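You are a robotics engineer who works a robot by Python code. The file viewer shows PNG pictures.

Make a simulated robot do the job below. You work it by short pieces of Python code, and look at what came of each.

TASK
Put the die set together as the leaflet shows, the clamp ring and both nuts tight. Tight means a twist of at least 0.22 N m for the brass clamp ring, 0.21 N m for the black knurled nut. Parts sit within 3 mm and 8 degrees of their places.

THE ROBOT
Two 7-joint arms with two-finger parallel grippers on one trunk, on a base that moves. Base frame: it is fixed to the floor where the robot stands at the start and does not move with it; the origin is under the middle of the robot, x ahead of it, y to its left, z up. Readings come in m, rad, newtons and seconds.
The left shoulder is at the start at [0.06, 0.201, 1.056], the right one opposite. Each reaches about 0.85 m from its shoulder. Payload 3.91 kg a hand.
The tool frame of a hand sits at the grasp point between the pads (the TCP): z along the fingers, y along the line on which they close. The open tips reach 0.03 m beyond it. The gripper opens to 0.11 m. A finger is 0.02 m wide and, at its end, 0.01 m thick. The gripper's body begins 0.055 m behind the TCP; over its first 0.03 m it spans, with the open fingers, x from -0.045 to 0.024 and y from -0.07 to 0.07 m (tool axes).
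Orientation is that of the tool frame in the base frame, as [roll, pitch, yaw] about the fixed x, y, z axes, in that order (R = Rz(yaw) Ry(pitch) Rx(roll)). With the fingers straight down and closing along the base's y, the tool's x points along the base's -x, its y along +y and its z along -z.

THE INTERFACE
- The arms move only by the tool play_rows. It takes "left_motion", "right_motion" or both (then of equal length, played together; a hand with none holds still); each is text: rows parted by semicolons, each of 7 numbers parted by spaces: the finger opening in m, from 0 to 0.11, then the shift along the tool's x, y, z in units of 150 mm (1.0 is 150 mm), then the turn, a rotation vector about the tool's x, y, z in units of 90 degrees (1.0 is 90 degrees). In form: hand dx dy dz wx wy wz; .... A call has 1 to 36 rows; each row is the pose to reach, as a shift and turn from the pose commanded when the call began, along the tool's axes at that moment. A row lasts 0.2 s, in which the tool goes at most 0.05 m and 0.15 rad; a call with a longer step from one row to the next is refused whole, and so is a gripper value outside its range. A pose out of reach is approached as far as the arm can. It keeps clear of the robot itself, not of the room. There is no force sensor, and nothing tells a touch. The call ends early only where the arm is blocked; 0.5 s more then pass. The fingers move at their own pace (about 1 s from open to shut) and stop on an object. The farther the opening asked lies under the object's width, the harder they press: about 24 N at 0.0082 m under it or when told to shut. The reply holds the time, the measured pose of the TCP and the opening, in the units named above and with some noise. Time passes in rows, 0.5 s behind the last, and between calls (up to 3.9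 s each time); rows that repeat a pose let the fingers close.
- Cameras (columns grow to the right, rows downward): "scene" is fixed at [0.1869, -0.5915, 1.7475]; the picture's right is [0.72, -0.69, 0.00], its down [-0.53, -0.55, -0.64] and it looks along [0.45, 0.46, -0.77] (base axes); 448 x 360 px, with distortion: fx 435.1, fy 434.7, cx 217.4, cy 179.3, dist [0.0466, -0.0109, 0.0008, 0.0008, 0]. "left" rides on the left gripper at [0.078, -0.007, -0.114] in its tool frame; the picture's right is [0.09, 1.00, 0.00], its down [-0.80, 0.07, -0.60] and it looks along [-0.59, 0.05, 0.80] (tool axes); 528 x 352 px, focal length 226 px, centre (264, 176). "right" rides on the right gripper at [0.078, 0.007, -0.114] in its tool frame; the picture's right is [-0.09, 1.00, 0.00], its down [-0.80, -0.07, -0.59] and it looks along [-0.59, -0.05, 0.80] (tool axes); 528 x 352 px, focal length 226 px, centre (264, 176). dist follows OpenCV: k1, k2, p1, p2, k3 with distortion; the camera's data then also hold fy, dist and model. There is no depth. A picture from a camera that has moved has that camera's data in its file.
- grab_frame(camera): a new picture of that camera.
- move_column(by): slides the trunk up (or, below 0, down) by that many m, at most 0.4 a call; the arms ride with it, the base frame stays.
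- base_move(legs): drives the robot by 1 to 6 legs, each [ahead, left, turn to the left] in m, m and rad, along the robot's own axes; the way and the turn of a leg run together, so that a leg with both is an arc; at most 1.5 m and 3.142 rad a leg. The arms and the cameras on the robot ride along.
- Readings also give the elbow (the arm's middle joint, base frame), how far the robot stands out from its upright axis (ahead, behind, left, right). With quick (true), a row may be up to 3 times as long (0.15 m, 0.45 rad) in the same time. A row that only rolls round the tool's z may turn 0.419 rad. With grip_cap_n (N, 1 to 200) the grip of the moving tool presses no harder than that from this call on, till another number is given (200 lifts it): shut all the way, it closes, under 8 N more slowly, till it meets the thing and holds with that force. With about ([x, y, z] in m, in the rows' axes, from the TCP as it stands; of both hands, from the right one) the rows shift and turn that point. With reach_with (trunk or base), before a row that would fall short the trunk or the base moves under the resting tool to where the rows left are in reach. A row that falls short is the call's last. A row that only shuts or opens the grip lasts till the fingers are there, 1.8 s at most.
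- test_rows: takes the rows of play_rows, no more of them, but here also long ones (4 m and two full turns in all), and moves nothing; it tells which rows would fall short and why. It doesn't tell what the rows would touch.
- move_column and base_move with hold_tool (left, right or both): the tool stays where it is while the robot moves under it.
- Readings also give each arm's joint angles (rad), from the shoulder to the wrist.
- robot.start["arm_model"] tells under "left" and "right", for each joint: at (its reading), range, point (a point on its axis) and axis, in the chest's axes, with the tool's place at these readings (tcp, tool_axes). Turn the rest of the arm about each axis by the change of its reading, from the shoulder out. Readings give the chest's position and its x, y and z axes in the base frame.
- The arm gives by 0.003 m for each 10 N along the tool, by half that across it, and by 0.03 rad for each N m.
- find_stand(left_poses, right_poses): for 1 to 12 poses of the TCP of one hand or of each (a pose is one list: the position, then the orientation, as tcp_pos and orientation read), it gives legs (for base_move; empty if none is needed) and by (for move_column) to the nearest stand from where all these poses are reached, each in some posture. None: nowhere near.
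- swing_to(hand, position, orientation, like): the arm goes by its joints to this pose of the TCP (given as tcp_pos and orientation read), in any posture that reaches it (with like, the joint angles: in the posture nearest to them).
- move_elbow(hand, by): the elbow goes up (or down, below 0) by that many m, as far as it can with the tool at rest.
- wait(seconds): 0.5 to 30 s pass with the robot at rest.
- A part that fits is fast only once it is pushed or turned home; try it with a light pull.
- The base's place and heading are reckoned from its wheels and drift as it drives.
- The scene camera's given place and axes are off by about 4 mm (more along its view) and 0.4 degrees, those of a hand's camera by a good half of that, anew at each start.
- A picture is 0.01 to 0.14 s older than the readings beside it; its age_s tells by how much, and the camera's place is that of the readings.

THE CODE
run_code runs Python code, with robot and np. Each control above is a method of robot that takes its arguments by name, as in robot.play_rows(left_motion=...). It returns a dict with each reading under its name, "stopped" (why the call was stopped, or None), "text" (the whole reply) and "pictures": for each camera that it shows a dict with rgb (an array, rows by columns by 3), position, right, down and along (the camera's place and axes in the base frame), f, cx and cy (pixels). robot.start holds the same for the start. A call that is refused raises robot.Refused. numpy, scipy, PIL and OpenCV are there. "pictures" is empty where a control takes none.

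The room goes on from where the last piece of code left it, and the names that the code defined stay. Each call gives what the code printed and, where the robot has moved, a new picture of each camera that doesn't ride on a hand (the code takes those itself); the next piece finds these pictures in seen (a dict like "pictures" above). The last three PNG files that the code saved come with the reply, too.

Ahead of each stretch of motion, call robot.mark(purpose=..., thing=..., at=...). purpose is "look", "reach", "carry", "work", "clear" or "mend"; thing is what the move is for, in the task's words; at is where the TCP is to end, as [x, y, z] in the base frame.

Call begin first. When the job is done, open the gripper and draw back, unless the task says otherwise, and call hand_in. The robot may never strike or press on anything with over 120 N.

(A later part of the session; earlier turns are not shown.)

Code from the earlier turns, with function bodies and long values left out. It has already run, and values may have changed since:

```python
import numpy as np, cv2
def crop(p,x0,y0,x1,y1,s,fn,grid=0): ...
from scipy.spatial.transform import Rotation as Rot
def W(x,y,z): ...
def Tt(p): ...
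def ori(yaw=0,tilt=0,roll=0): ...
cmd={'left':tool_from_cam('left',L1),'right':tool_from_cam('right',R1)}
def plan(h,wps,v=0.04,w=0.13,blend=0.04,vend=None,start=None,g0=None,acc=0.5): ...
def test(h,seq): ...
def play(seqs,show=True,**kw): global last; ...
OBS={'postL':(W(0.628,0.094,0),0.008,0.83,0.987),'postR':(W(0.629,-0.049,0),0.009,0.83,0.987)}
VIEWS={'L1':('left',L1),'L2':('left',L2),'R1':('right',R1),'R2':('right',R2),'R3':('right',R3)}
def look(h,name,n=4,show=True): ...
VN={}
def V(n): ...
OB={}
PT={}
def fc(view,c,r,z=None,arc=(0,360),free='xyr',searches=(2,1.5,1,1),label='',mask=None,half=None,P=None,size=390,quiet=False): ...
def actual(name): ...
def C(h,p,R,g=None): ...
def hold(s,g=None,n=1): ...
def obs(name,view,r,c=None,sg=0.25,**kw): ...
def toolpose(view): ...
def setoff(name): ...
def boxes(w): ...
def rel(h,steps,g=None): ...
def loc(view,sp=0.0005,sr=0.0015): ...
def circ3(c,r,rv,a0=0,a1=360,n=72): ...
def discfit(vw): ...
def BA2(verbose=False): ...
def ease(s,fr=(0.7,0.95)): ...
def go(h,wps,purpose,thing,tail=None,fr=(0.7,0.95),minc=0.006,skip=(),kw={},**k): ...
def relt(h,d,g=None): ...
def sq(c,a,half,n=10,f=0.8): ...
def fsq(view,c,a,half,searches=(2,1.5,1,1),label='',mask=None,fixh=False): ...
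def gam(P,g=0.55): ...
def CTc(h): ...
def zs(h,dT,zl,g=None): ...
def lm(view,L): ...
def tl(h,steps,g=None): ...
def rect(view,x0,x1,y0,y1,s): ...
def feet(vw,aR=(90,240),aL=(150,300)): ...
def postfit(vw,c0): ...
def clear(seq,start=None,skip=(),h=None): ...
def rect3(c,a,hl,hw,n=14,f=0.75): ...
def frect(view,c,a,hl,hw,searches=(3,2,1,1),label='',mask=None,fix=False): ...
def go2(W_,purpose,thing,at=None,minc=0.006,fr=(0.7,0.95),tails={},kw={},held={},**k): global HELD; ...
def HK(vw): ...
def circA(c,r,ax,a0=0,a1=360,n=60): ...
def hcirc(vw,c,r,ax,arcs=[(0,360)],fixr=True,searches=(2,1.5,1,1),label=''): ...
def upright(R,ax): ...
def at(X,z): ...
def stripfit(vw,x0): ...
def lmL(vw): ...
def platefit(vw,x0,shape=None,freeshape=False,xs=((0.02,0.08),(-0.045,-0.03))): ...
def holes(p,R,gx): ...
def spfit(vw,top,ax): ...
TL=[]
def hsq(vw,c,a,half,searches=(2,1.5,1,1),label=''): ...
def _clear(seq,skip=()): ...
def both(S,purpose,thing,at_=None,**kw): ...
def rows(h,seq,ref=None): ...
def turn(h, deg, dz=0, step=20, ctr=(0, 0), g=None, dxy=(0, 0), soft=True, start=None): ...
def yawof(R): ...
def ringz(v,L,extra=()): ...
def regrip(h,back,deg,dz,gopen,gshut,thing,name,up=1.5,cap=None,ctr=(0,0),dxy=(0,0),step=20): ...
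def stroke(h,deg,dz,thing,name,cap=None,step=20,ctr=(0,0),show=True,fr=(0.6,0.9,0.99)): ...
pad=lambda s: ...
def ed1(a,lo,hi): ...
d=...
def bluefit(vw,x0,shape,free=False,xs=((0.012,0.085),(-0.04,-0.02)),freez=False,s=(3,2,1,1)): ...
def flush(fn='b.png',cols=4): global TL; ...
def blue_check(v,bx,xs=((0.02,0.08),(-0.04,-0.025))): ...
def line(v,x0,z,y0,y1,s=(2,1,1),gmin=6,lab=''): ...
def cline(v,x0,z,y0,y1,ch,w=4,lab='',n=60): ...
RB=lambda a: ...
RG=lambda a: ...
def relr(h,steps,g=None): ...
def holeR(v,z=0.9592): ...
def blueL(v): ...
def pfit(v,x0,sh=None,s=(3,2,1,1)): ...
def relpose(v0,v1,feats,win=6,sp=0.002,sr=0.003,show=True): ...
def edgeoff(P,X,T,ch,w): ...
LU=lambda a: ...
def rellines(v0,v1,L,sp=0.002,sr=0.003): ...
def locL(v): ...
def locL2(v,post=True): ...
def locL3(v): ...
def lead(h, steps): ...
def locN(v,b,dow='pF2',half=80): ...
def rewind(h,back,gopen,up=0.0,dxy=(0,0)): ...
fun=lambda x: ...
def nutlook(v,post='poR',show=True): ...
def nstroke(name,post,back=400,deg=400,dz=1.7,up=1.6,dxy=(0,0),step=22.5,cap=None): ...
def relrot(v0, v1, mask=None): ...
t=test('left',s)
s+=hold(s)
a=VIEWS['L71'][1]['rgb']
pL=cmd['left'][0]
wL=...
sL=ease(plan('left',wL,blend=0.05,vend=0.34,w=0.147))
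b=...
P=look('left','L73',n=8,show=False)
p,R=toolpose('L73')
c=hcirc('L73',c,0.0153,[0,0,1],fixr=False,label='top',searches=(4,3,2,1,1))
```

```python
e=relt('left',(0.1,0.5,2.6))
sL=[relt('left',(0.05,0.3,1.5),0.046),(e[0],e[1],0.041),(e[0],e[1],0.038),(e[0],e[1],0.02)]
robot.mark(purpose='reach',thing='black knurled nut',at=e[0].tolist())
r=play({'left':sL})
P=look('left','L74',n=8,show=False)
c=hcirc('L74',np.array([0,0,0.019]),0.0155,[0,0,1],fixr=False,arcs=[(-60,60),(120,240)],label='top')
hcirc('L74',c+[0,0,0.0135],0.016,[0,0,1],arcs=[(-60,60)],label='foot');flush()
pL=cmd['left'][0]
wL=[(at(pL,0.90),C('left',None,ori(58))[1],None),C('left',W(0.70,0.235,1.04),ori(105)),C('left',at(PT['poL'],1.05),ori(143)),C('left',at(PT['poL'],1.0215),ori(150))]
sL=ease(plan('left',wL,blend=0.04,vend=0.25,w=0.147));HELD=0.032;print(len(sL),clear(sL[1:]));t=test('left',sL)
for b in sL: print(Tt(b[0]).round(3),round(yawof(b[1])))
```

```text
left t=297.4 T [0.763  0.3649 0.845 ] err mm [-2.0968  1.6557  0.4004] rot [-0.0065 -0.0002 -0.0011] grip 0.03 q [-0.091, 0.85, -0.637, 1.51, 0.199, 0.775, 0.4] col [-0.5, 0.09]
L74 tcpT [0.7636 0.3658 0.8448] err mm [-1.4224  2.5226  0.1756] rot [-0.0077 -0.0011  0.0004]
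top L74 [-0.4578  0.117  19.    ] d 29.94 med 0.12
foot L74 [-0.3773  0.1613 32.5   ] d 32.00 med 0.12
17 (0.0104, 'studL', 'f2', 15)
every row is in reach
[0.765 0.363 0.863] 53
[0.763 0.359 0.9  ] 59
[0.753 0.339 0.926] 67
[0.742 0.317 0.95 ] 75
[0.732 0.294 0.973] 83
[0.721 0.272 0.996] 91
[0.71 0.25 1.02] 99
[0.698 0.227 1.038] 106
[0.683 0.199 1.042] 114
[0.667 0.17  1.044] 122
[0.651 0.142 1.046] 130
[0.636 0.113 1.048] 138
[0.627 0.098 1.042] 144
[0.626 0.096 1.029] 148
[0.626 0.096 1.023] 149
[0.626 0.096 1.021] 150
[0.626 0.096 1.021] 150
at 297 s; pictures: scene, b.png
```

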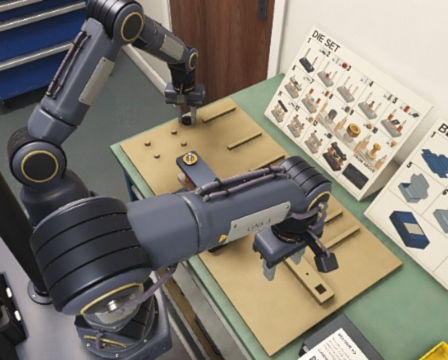

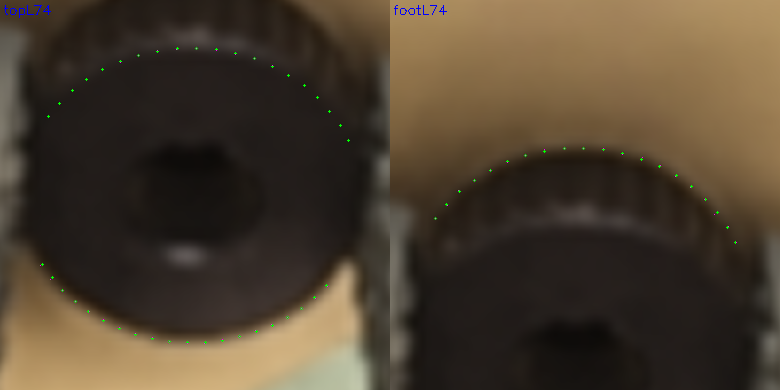

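```python
r=both({'left':sL},'carry','black knurled nut')
print(r["left joints allow a turn about the tool's z of"])
v='L75';P=look('left',v,n=8,show=False);crop(P,0,0,528,230,3,'a.png',20)
def locN2(v):
    for k in [k for k in OB if k[1]==v]: OB.pop(k)
    VN.pop(v,None);yw=yawof(VIEWS[v][1]['cmd'][1])+180
    obs('bL',v,0.0167,arc=(yw-70,yw+70),free='xy',searches=(3,2,1,1),quiet=True,sg=0.2)
    obs('pF2',v,0.0035,searches=(3,2,1,1),quiet=True,sg=0.4)
    obs('poR',v,0.0041,free='xy',searches=(3,2,1,1),quiet=True,sg=0.2)
    loc(v,0.0008,0.0015);p,R=toolpose(v);P=VIEWS[v][1]
    print(v,'vis tcp',Tt(p),'err',Tt(p-P['cmd'][0])*1000,'rot',Tt(Rot.from_matrix(R@P['cmd'][1].T).as_rotvec())*1000);return p,R
p,R=locN2(v)
c=hcirc(v,np.array([0,0,0.0185]),0.0155,[0,0,1],fixr=False,arcs=[(-60,60),(120,240)],label='top');c2=hcirc(v,c,0.0059,[0,0,1],fixr=False,arcs=[(50,310)],label='hole')
print('stud in tool',R.T@(at(PT['poL'],0.9853)-p)*1000, 'stud - nut T',Tt(at(PT['poL'],0.9853)-p-R@(c2+[0,0,0.014]))*1000)
flush(cols=5)
```

```text
every row is in reach
left t=301.6 T [0.6257 0.0977 1.0233] err mm [-0.3163  2.021   2.6   ] rot [-0.0017 -0.0028  0.0026] grip 0.03 q [-1.449, 0.782, -1.374, 1.923, 0.466, 1.121, 2.525] col [-0.5, 0.09]
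[6.283, -1.047]
L75 tcpT [0.6245 0.0982 1.0219] err mm [-1.5509  2.5277  1.2357] rot [-0.0017 -0.0033  0.0006]
   d mm [0.3 0.2 0. ]
   d mm [-0.56  0.8   0.  ]
   d mm [-0.48  0.41  0.  ]
loc L75 [ 0.0229 -0.3724  0.1576  0.064  -0.311   2.4569] res [ 0.2  2.   1.  -1.4 -0.4 -0.6]
L75 vis tcp [0.6246 0.0979 1.0221] err [-1.4623  2.166   1.3935] rot [-1.6197 -3.5653  3.012 ]
top L75 [ 0.092  0.414 18.5  ] d 30.33 med 0.20
hole L75 [ 0.2303  0.1779 18.5   ] d 11.74 med 0.09
stud in tool [-0.6172 -0.5911 36.793 ] stud - nut T [-0.33    1.09   -4.2945]
at 302 s; pictures: scene, a.png, b.png
```

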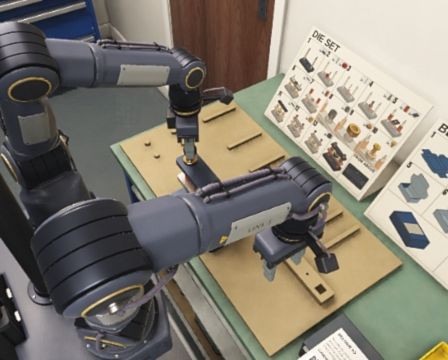

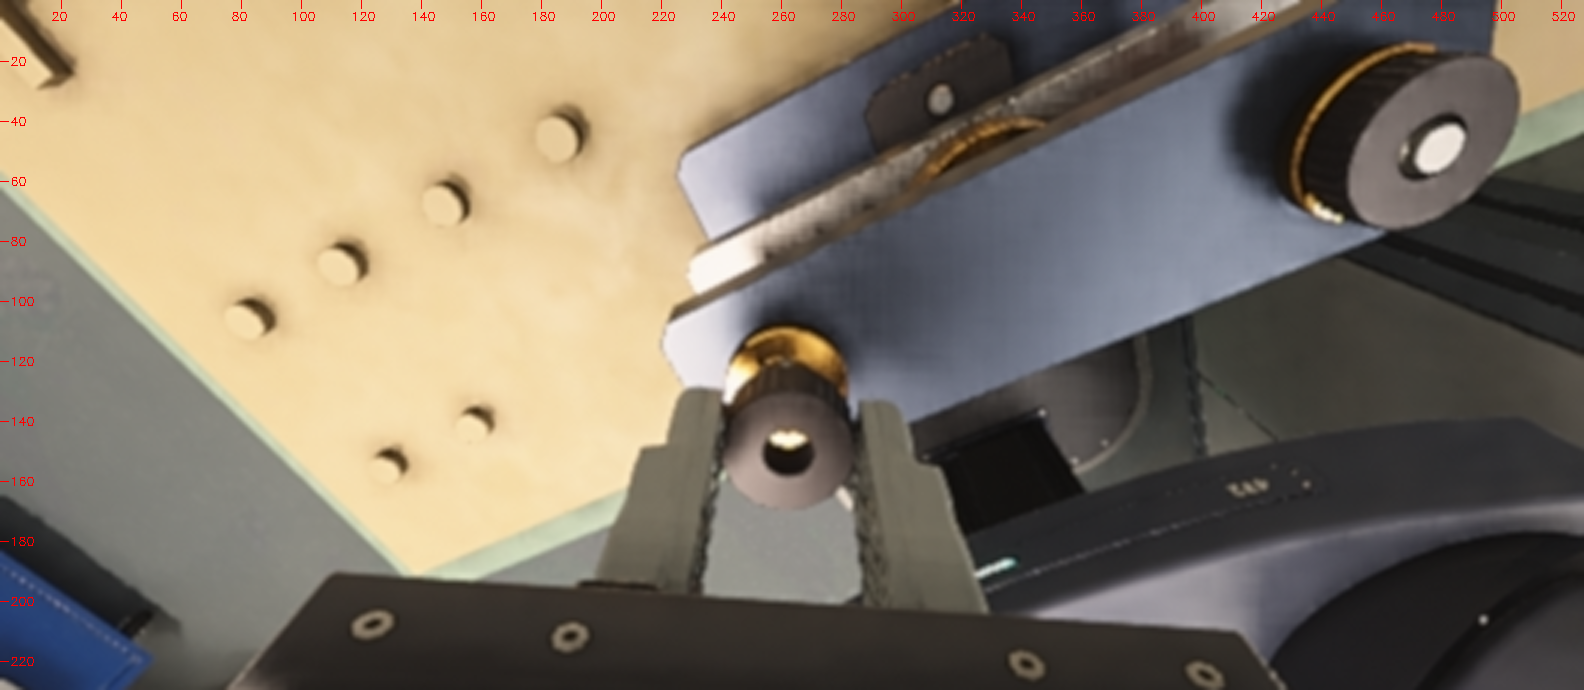

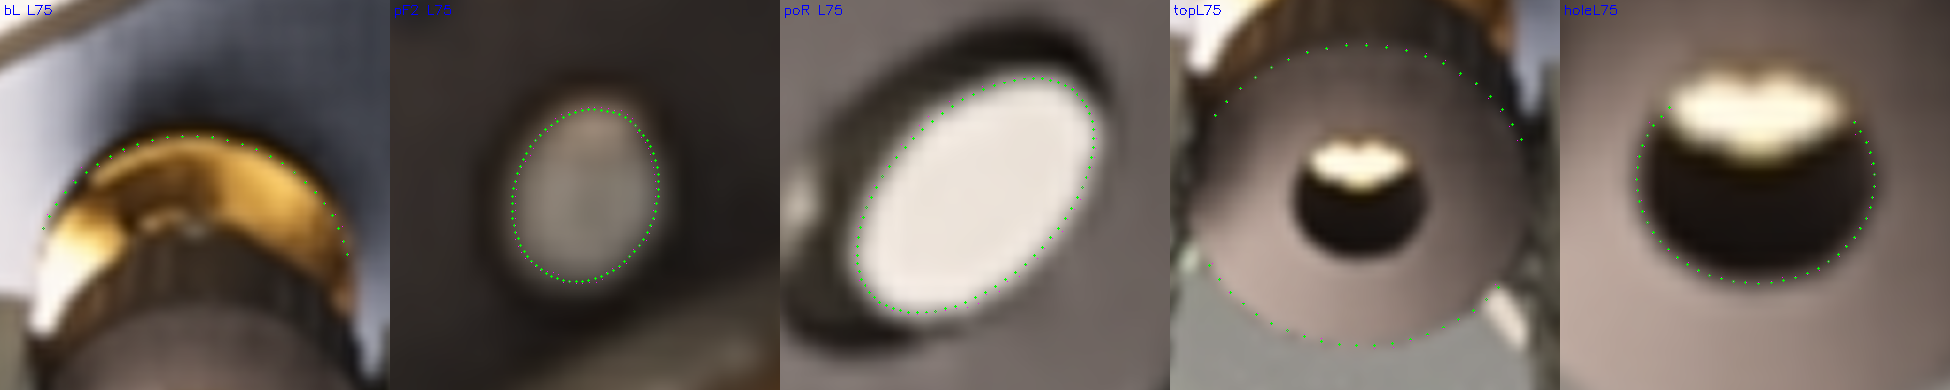

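```python
robot.mark(purpose='carry',thing='black knurled nut',at=at(PT['poL'],1.006).tolist())
r=play({'left':rel('left',[(-0.15,0.65,-1.0),(-0.25,1.0,-3),(-0.25,1.0,-6),(-0.25,1.0,-8.5)])})
v='L76';P=look('left',v,n=8,show=False);crop(P,230,100,295,180,12,'a.png',5)
p,R=locN2(v)
c2=hcirc(v,np.array([0,0,0.0185]),0.0059,[0,0,1],fixr=False,arcs=[(50,310)],label='hole')
print('stud in tool',R.T@(at(PT['poL'],0.9853)-p)*1000, 'stud - nut T',Tt(at(PT['poL'],0.9853)-p-R@(c2+[0,0,0.014]))*1000)
flush(cols=5)
```

```text
left t=302.6 T [0.6246 0.0997 1.0145] err mm [-1.2428  2.9357  2.3   ] rot [-0.0035 -0.0018  0.0026] grip 0.03 q [-1.436, 0.785, -1.36, 1.944, 0.476, 1.093, 2.513] col [-0.5, 0.09]
L76 tcpT [0.6233 0.0989 1.0142] err mm [-2.5404  2.1535  2.0069] rot [-0.0053 -0.002   0.0003]
   d mm [-0.34 -1.12  0.  ]
   d mm [-0.94 -0.94  0.  ]
   d mm [-1.23 -1.37  0.  ]
loc L76 [ 0.6821  0.9087 -0.2539  0.6807 -0.3368  3.1074] res [ 0.1  1.7  0.7 -0.8 -0.4 -0.7]
L76 vis tcp [0.6238 0.0999 1.014 ] err [-2.0436  3.1748  1.7541] rot [-4.5248 -2.2599  3.4354]
hole L76 [ 0.2482  0.1723 18.5   ] d 11.69 med 0.09
stud in tool [ 1.1302  0.6243 28.6601] stud - nut T [ 0.5252 -0.8204  3.8442]
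at 303 s; pictures: scene, a.png, b.png
```

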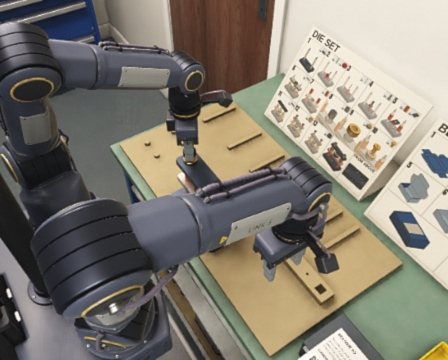

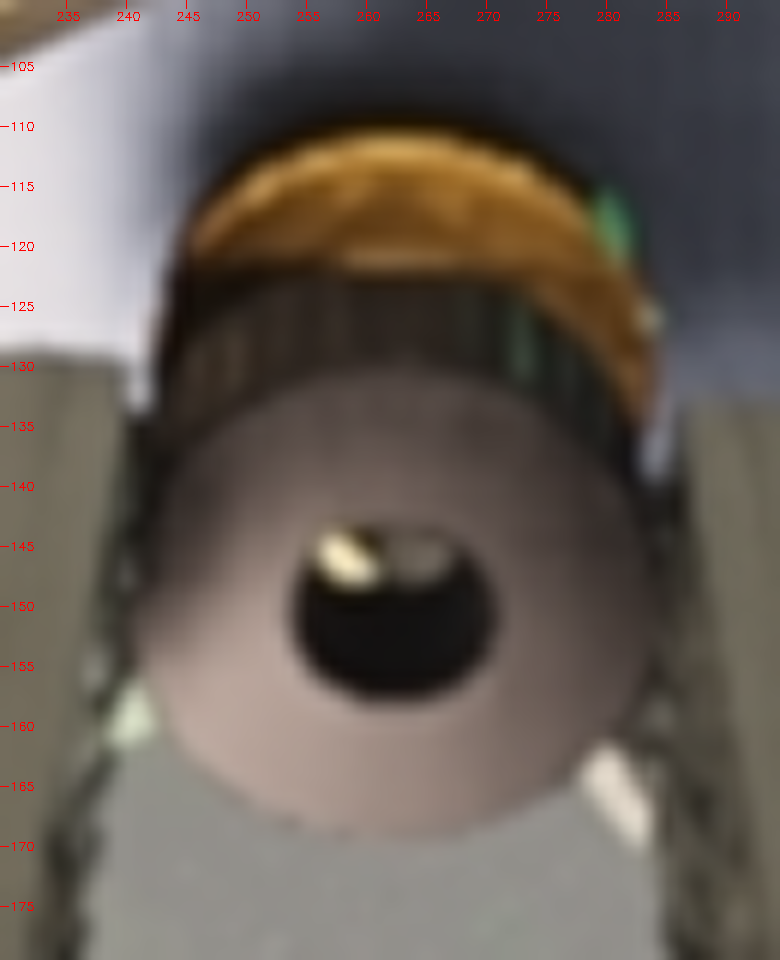

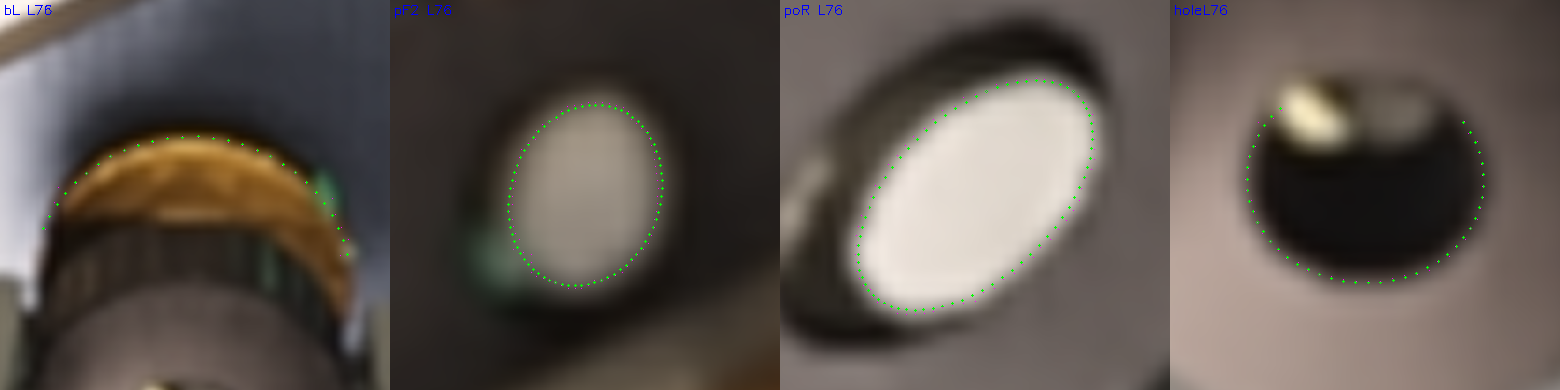

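```python
r=play({'left':rel('left',[(0.35,-0.6,-2),(0.45,-0.8,-5),(0.45,-0.8,-7.5),(0.45,-0.8,-8.6)])})
nutlook('L77','poL');p,R=locN2('L77');TL.clear()
print('stud in tool',R.T@(at(PT['poL'],0.9853)-p)*1000)
```

```text
left t=303.6 T [0.6244 0.0989 1.0076] err mm [-1.8574  2.9921  4.    ] rot [-0.0008 -0.001   0.0026] grip 0.03 q [-1.424, 0.798, -1.342, 1.951, 0.489, 1.075, 2.508] col [-0.5, 0.09]
L77 tcpT [0.6245 0.0977 1.0073] err mm [-1.7379  1.7502  3.6505] rot [-0.0011 -0.0006  0.0006]
top L77 [-0.2478  0.1832 19.    ] d 30.69 med 0.27
stud L77 [ 0.111   0.1884 21.9515] d 8.60 med 0.11
stud top below nut top by 3.59 mm
   d mm [ 0.87 -1.48  0.  ]
   d mm [ 0.27 -0.61  0.  ]
   d mm [ 0.23 -1.42  0.  ]
loc L77 [-0.3085  1.3933 -0.0173  0.2585 -0.3065  1.5255] res [-0.   2.1  1.9 -1.5 -0.5 -0.5]
L77 vis tcp [0.624  0.099  1.0072] err [-2.3018  3.0625  3.6336] rot [-0.7394 -0.8056  2.1689]
stud in tool [ 0.6131 -0.0168 21.9349]
at 304 s; pictures: scene, a.png, b.png
```

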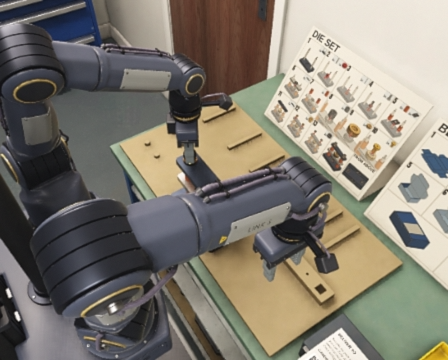

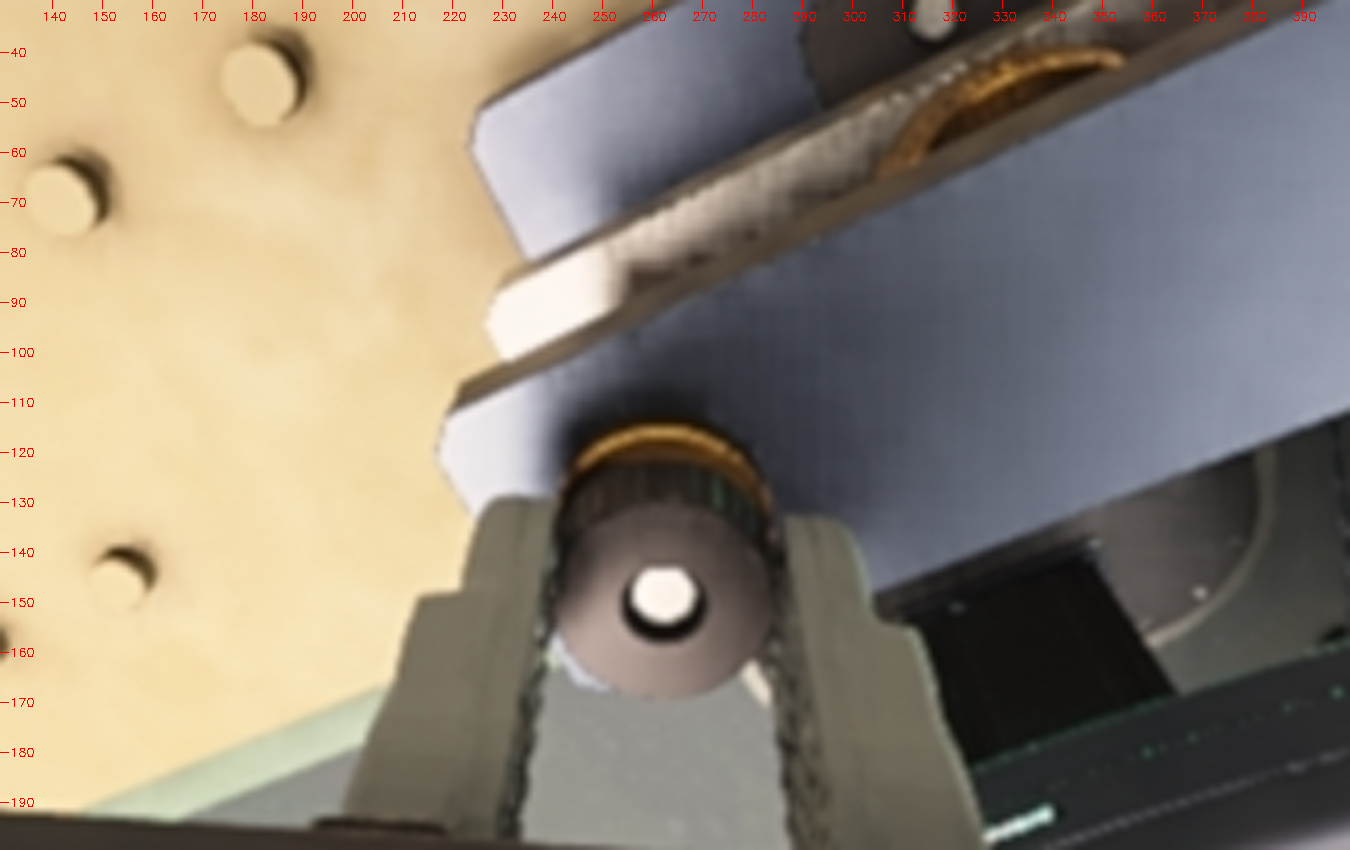

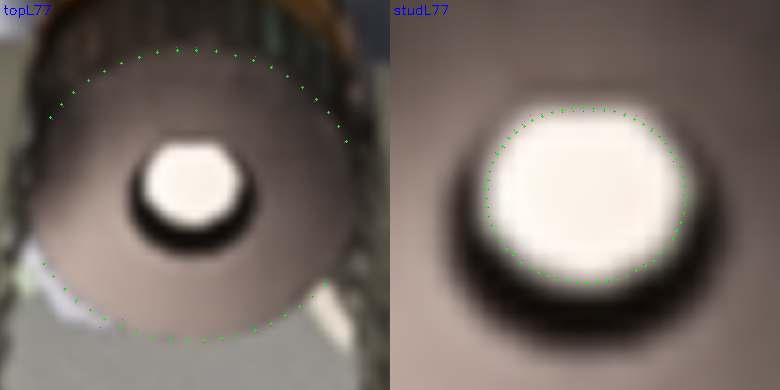

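```python
for d in (420,410,400,390):
    t=robot.test_rows(left_motion=rows('left',turn('left',d,dz=1.0,step=22.5)));print(d,t['text'][:80])
    if 'every row' in t['text']: break
d=min(d,405)
r=stroke('left',d,1.0,'black knurled nut','L78',step=22.5,fr=(0.7,0.97),show=False,ctr=(0.1,0.2));nutlook('L78','poL')
```

```text
Traceback (most recent call last):
  File "code203", line 2, in <module>
    t=robot.test_rows(left_motion=rows('left',turn('left',d,dz=1.0,step=22.5)));print(d,t['text'][:80])
Refused: 4.54386 is not a number from -4.44444 to 4.44444
at 304 s; pictures: none, as the robot has not moved
```

```python
r=stroke('left',399.9,0.9,'black knurled nut','L78',step=22.5,fr=(0.7,0.97),show=False,ctr=(0.1,0.2));nutlook('L78','poL')
```

```text
every row is in reach
left t=308.8 T [0.6253 0.099  1.0066] err mm [-1.0946  3.1216  3.8998] rot [0.0023 0.0019 0.007 ] grip 0.03 q [0.49, 0.948, 1.477, 1.95, -1.086, 1.623, -3.007] col [-0.5, 0.09]
yaw 110.15738326827656 [0.0, -6.283]
L78 tcpT [0.623  0.0979 1.0055] err mm [-3.4271  2.0591  2.7531] rot [0.0023 0.0005 0.0027]
age 0.122
L78 tcpT [0.623  0.0979 1.0055] err mm [-3.4271  2.0591  2.7531] rot [0.0023 0.0005 0.0027]
top L78 [-0.1911  0.0969 19.    ] d 30.79 med 0.11
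stud L78 [ 0.1844  0.211  20.1589] d 8.55 med 0.10
stud top below nut top by 1.81 mm
at 309 s; pictures: scene, a.png, b.png
```

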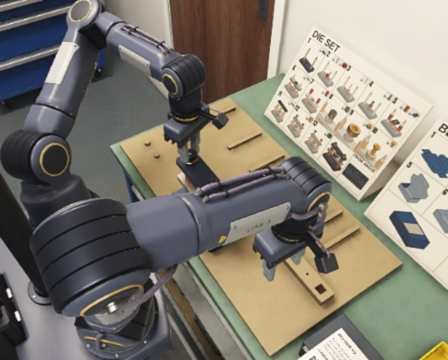

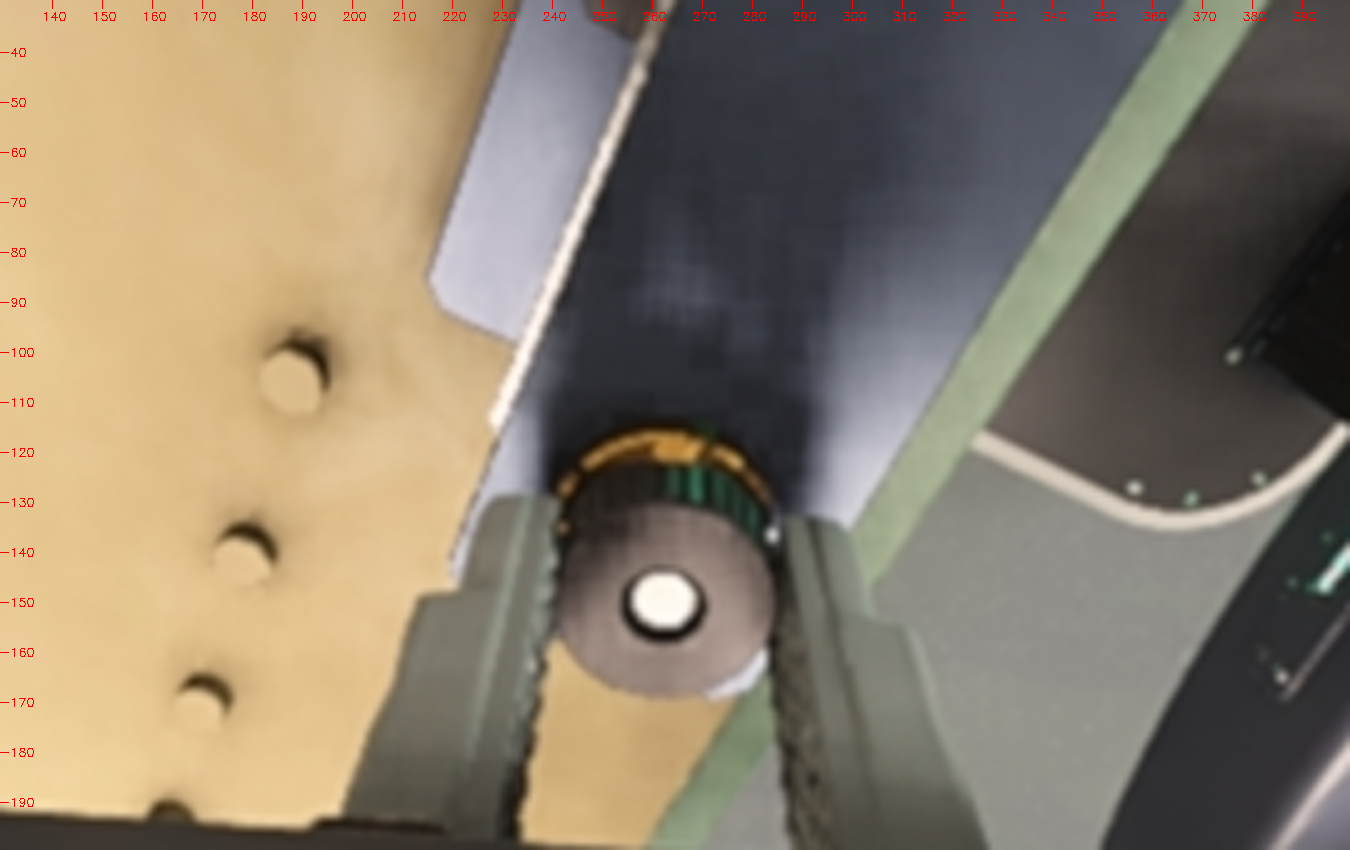

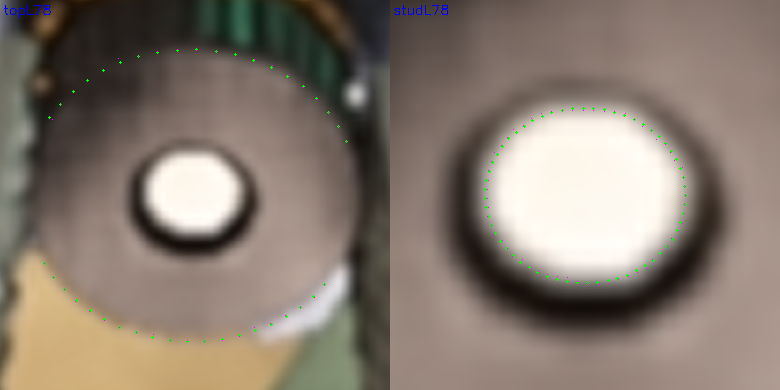

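```python
nstroke('L79','poL',back=399.9,deg=390,up=1.9,dz=1.8)
```

```text
every row is in reach
grip 0.03
left t=319.4 T [0.6255 0.0977 1.0029] err mm [-0.853   1.8442  0.0998] rot [-0.0042 -0.0022 -0.0018] grip 0.03 q [0.4, 0.672, 1.185, 1.958, -0.892, 1.347, -3.009] col [-0.5, 0.09]
yaw 120.05735301419429 [0.175, -6.283]
L79 tcpT [0.6245 0.0971 1.0039] err mm [-1.9001  1.2871  1.1386] rot [-0.0042 -0.003  -0.0033]
top L79 [-1.4013 -0.0024 19.    ] d 30.96 med 0.12
stud L79 [-0.9991  0.1403 18.6354] d 8.66 med 0.09
stud top below nut top by 0.32 mm
at 319 s; pictures: scene, a.png, b.png
```

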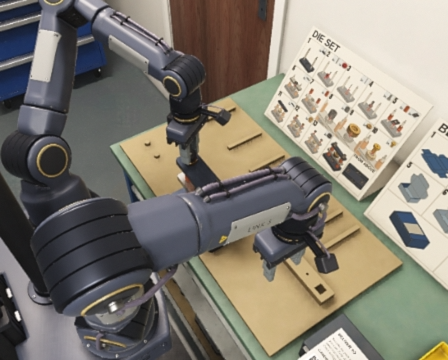

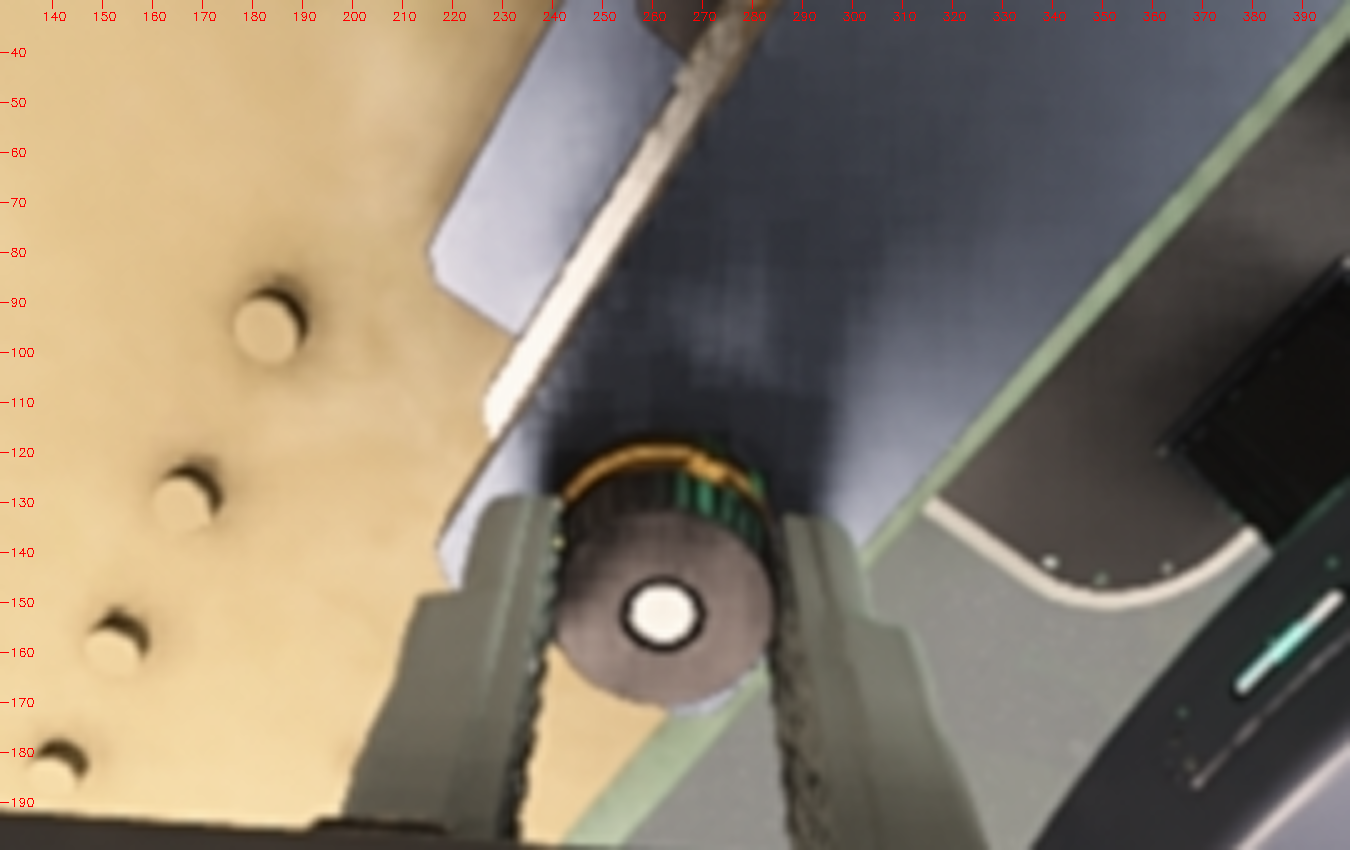

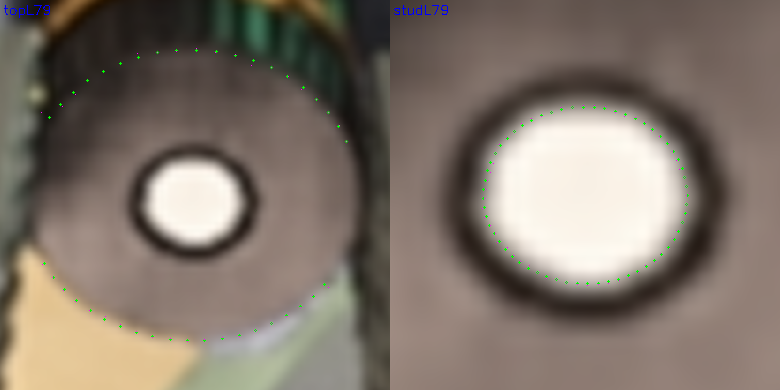

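```python
nstroke('L80','poL',back=399.9,deg=399.9,up=0.0,dz=1.5,dxy=(-0.2,0.4))
```

```text
every row is in reach
grip 0.03
left t=330.7 T [0.6251 0.0987 1.0028] err mm [-1.054   2.4879  1.4998] rot [ 0.0012 -0.0015 -0.0038] grip 0.03 q [0.393, 0.67, 1.176, 1.957, -0.89, 1.349, -3.012] col [-0.5, 0.09]
yaw 120.05735301419429 [0.175, -6.283]
L80 tcpT [0.6251 0.0979 1.0023] err mm [-1.0601  1.6846  1.0325] rot [ 0.0011 -0.0017 -0.0049]
top L80 [ 0.0728  0.0576 19.    ] d 30.55 med 0.11
stud L80 [ 0.6738  0.1357 17.0326] d 8.42 med 0.10
stud top below nut top by -0.94 mm
at 331 s; pictures: scene, a.png, b.png
```

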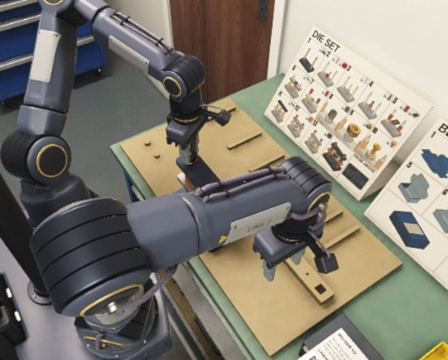

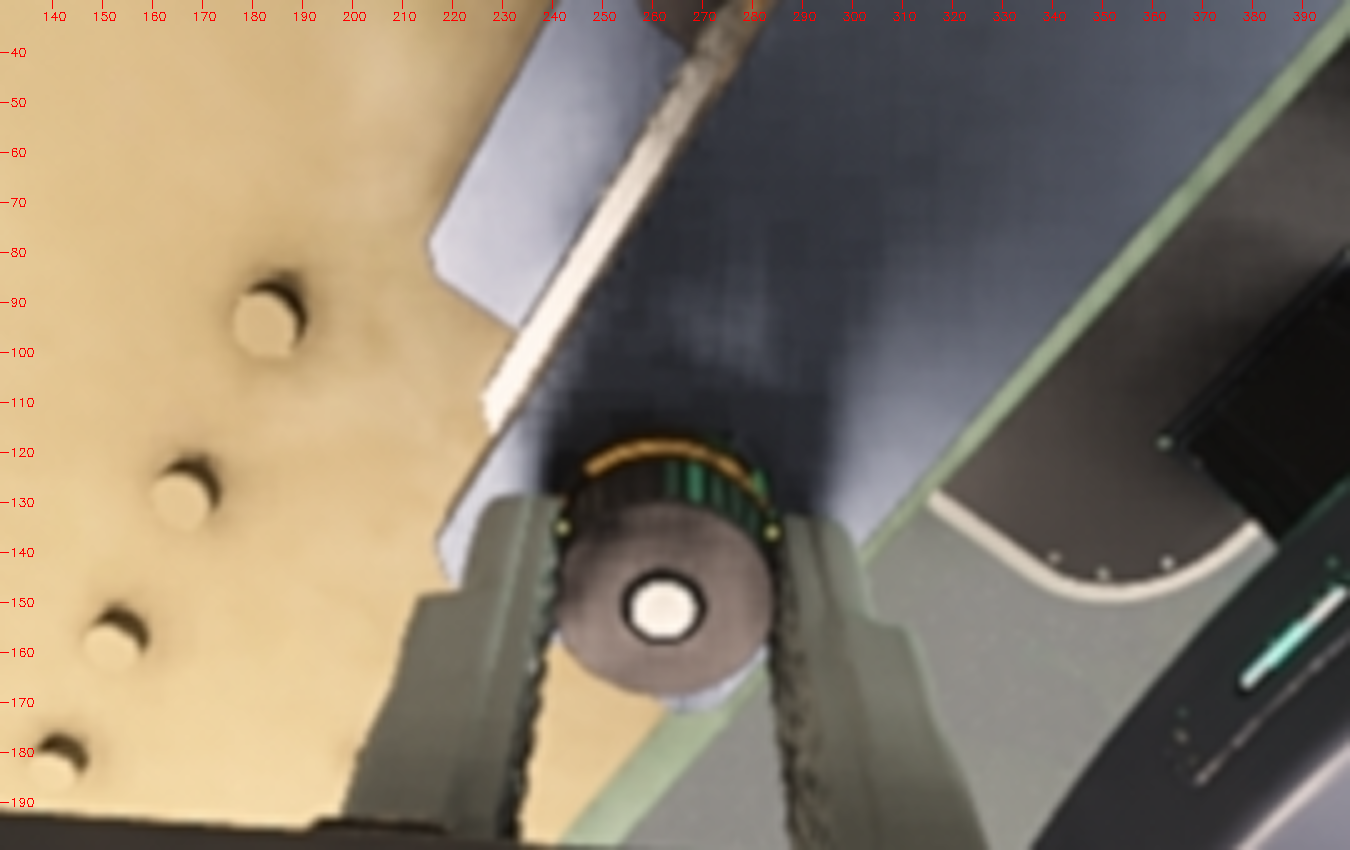

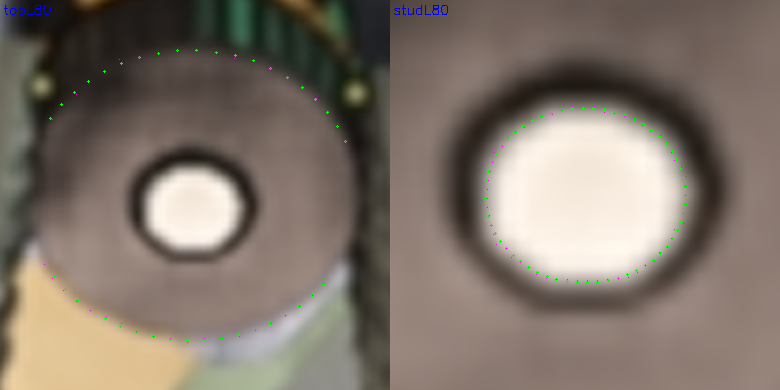

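```python
nstroke('L81','poL',back=399.9,deg=399.9,up=0.0,dz=1.5)
```

```text
every row is in reach
grip 0.0301
left t=342.0 T [0.6234 0.1001 1.0028] err mm [-2.8439  3.8794  2.9998] rot [-0.0026  0.001   0.0012] grip 0.0302 q [0.398, 0.67, 1.173, 1.963, -0.892, 1.342, -3.009] col [-0.5, 0.09]
yaw 120.05735301419429 [0.175, -6.283]
L81 tcpT [0.625  0.0997 1.0016] err mm [-1.1972  3.4045  1.8107] rot [-0.0009  0.0029  0.0001]
top L81 [ 1.5803  0.0783 19.    ] d 30.70 med 0.13
stud L81 [ 1.9389  0.1491 16.3102] d 8.41 med 0.11
stud top below nut top by -2.07 mm
at 342 s; pictures: scene, a.png, b.png
```

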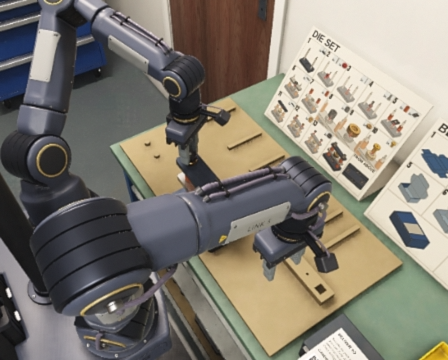

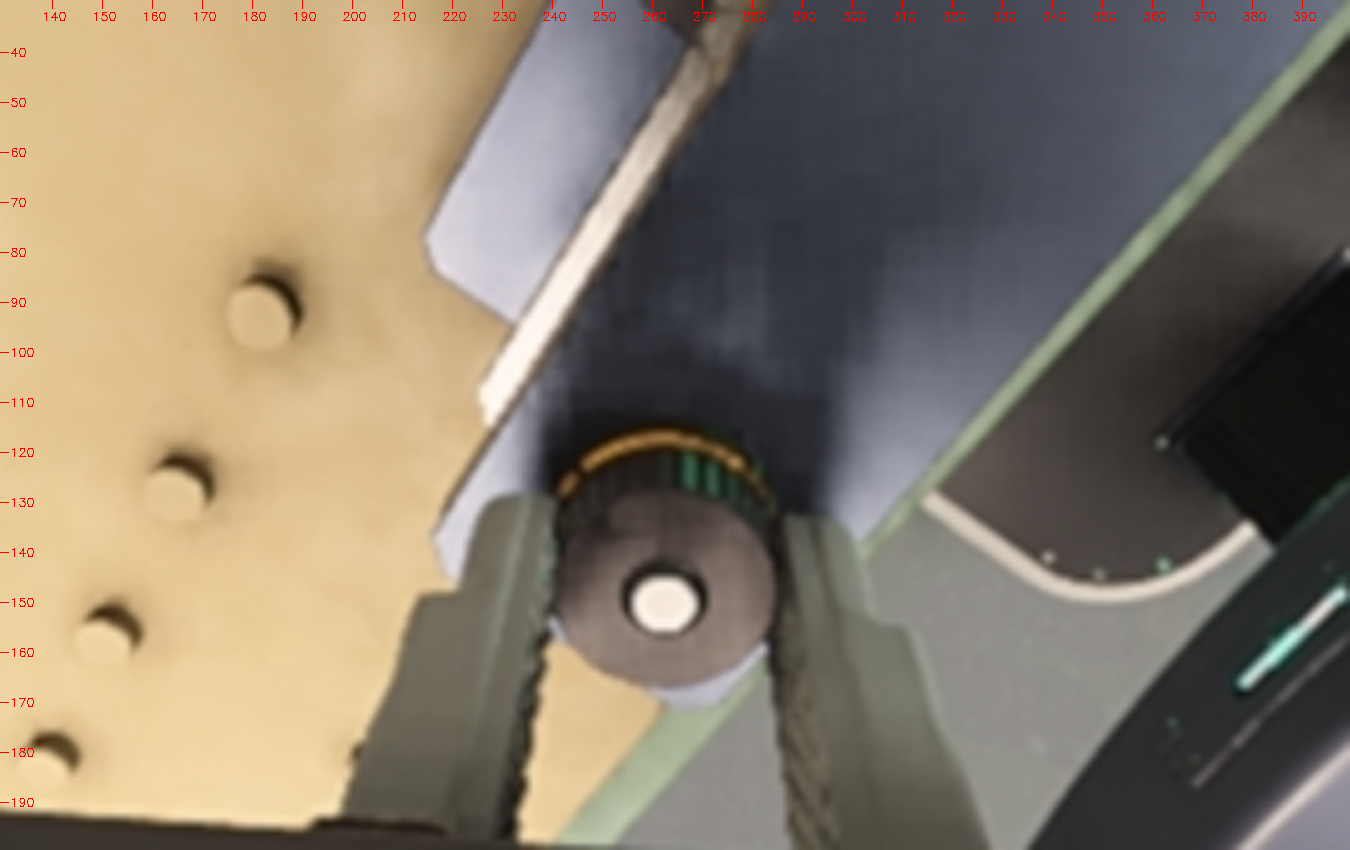

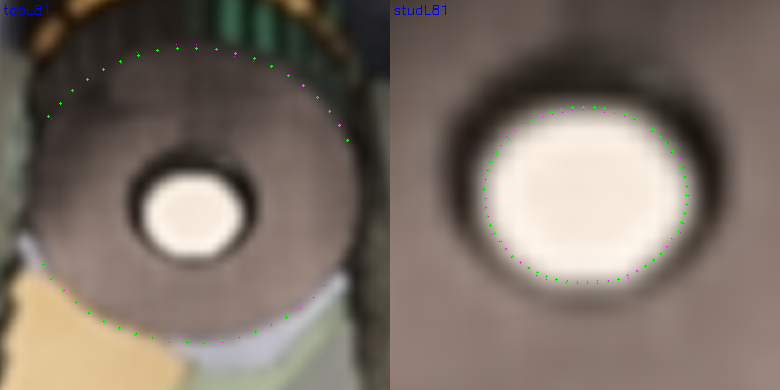

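```python
nstroke('L82','poL',back=240,deg=150,up=0.3,dz=0.8,step=20,dxy=(0.1,-0.3))
```

```text
every row is in reach
left t=348.7 T [0.6259 0.0982 1.0004] err mm [-0.4343  2.2116  1.0998] rot [0.0017 0.0007 0.0064] grip 0.0303 q [0.18, 0.494, 0.827, 1.958, -0.705, 1.178, -1.6] col [-0.5, 0.09]
yaw -149.94276137897197 [1.745, -6.283]
L82 tcpT [0.6241 0.0982 1.0006] err mm [-2.2293  2.2479  1.2929] rot [0.0008 0.0039 0.0057]
top L82 [-1.1423  0.2163 19.    ] d 30.95 med 0.14
stud L82 [ 0.0193  0.1016 15.2935] d 8.45 med 0.11
stud top below nut top by -1.75 mm
at 349 s; pictures: scene, a.png, b.png
```

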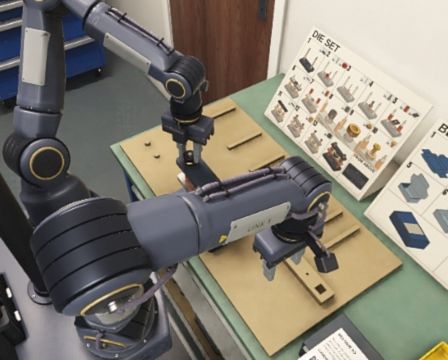

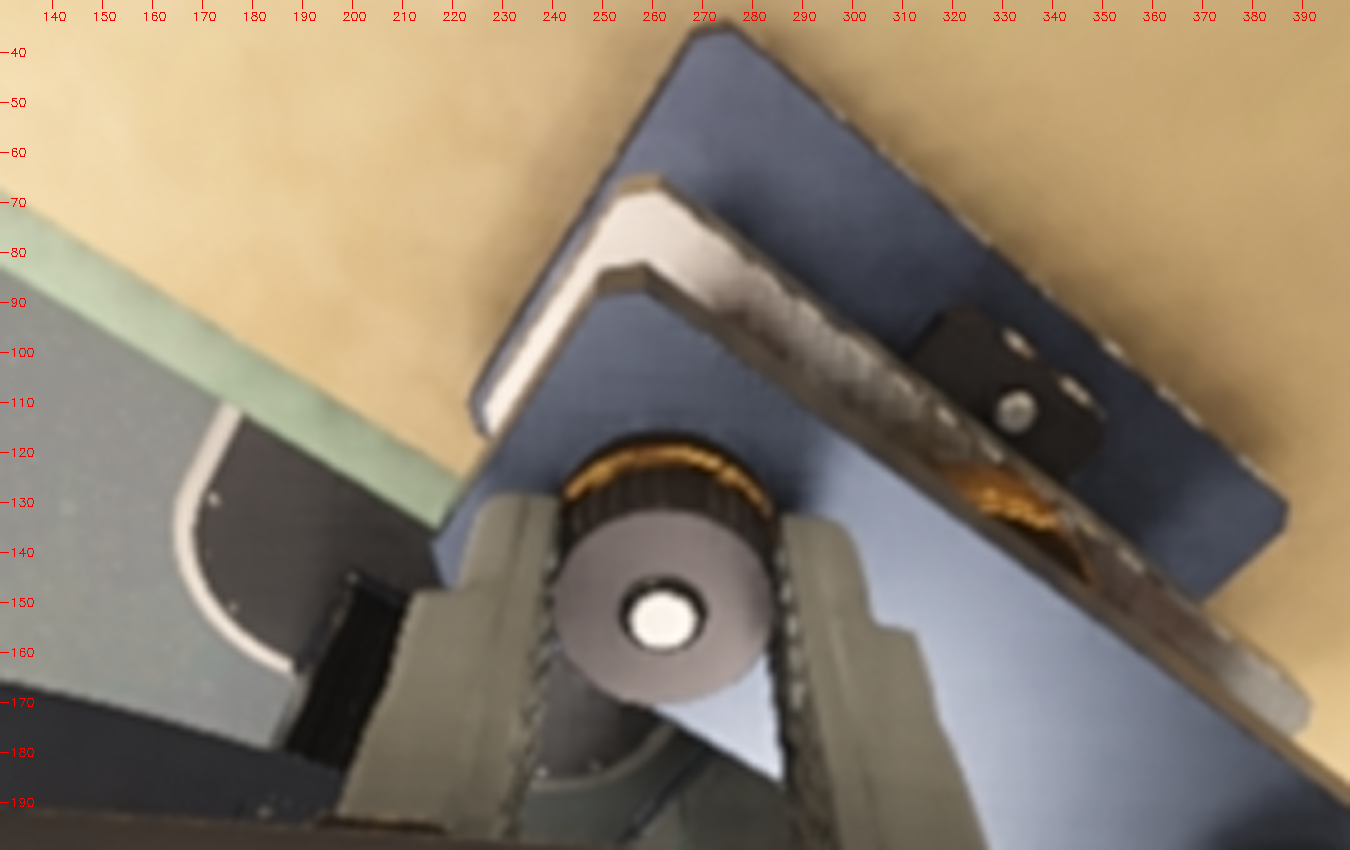

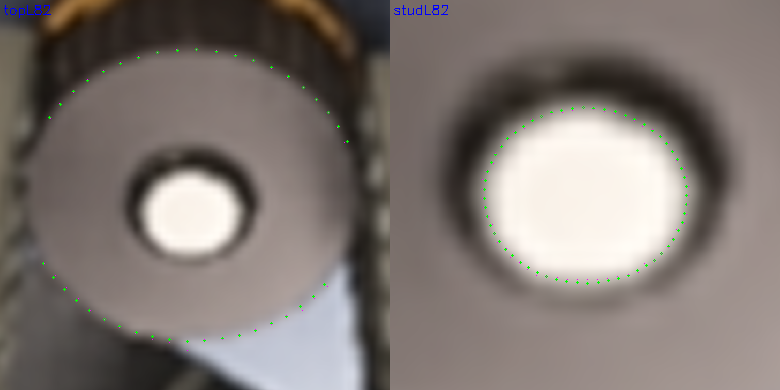

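```python
r=stroke('left',60,0.1,'black knurled nut','L83',step=16,fr=(0.7,0.97),show=True)
print(r['text'])
```

```text
every row is in reach
left t=350.3 T [0.6254 0.0981 1.    ] err mm [-0.9256  2.1187  0.7998] rot [-0.002   0.0032  0.0086] grip 0.0306 q [0.33, 0.593, 1.051, 1.96, -0.817, 1.271, -2.545] col [-0.5, 0.09]
yaw 150.0572384227478 [0.698, -6.283]
L83 tcpT [0.6243 0.0979 1.0004] err mm [-2.0447  1.9946  1.2032] rot [-0.0031  0.0026  0.0054]
age 0.109
time: 350.3
left_tcp_pos: [0.6327, -0.0199, 1.0]
left_orientation: [3.141, 0.001, -0.701]
left_gripper_width: 0.0306
left_joint angles: [0.33, 0.593, 1.051, 1.96, -0.817, 1.271, -2.545]
left_elbow: [0.5493, 0.2663, 1.2973]
right_tcp_pos: [0.5355, -0.3862, 1.0601]
right_orientation: [3.141, 0.001, -1.758]
right_gripper_width: 0.0502
right_joint angles: [0.756, -0.044, 0.693, 1.962, -0.346, 1.21, -1.506]
right_elbow: [0.2419, -0.3485, 1.3739]
left joints allow a turn about the tool's z of: [0.698, -6.283]
trunk travel left (down, up): [-0.5, 0.09]
robot x, y, heading: [0.2509, -0.0416, -0.188]
stands out: [0.468, 0.287, 0.431, 0.394]
chest position: [0.2525, -0.0367, 1.0549]
chest axes: [[0.9833, -0.1822, -0.0013], [0.1822, 0.9833, 0.0004], [0.0012, -0.0006, 1.0]]
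at 350 s; pictures: scene, a.png
```

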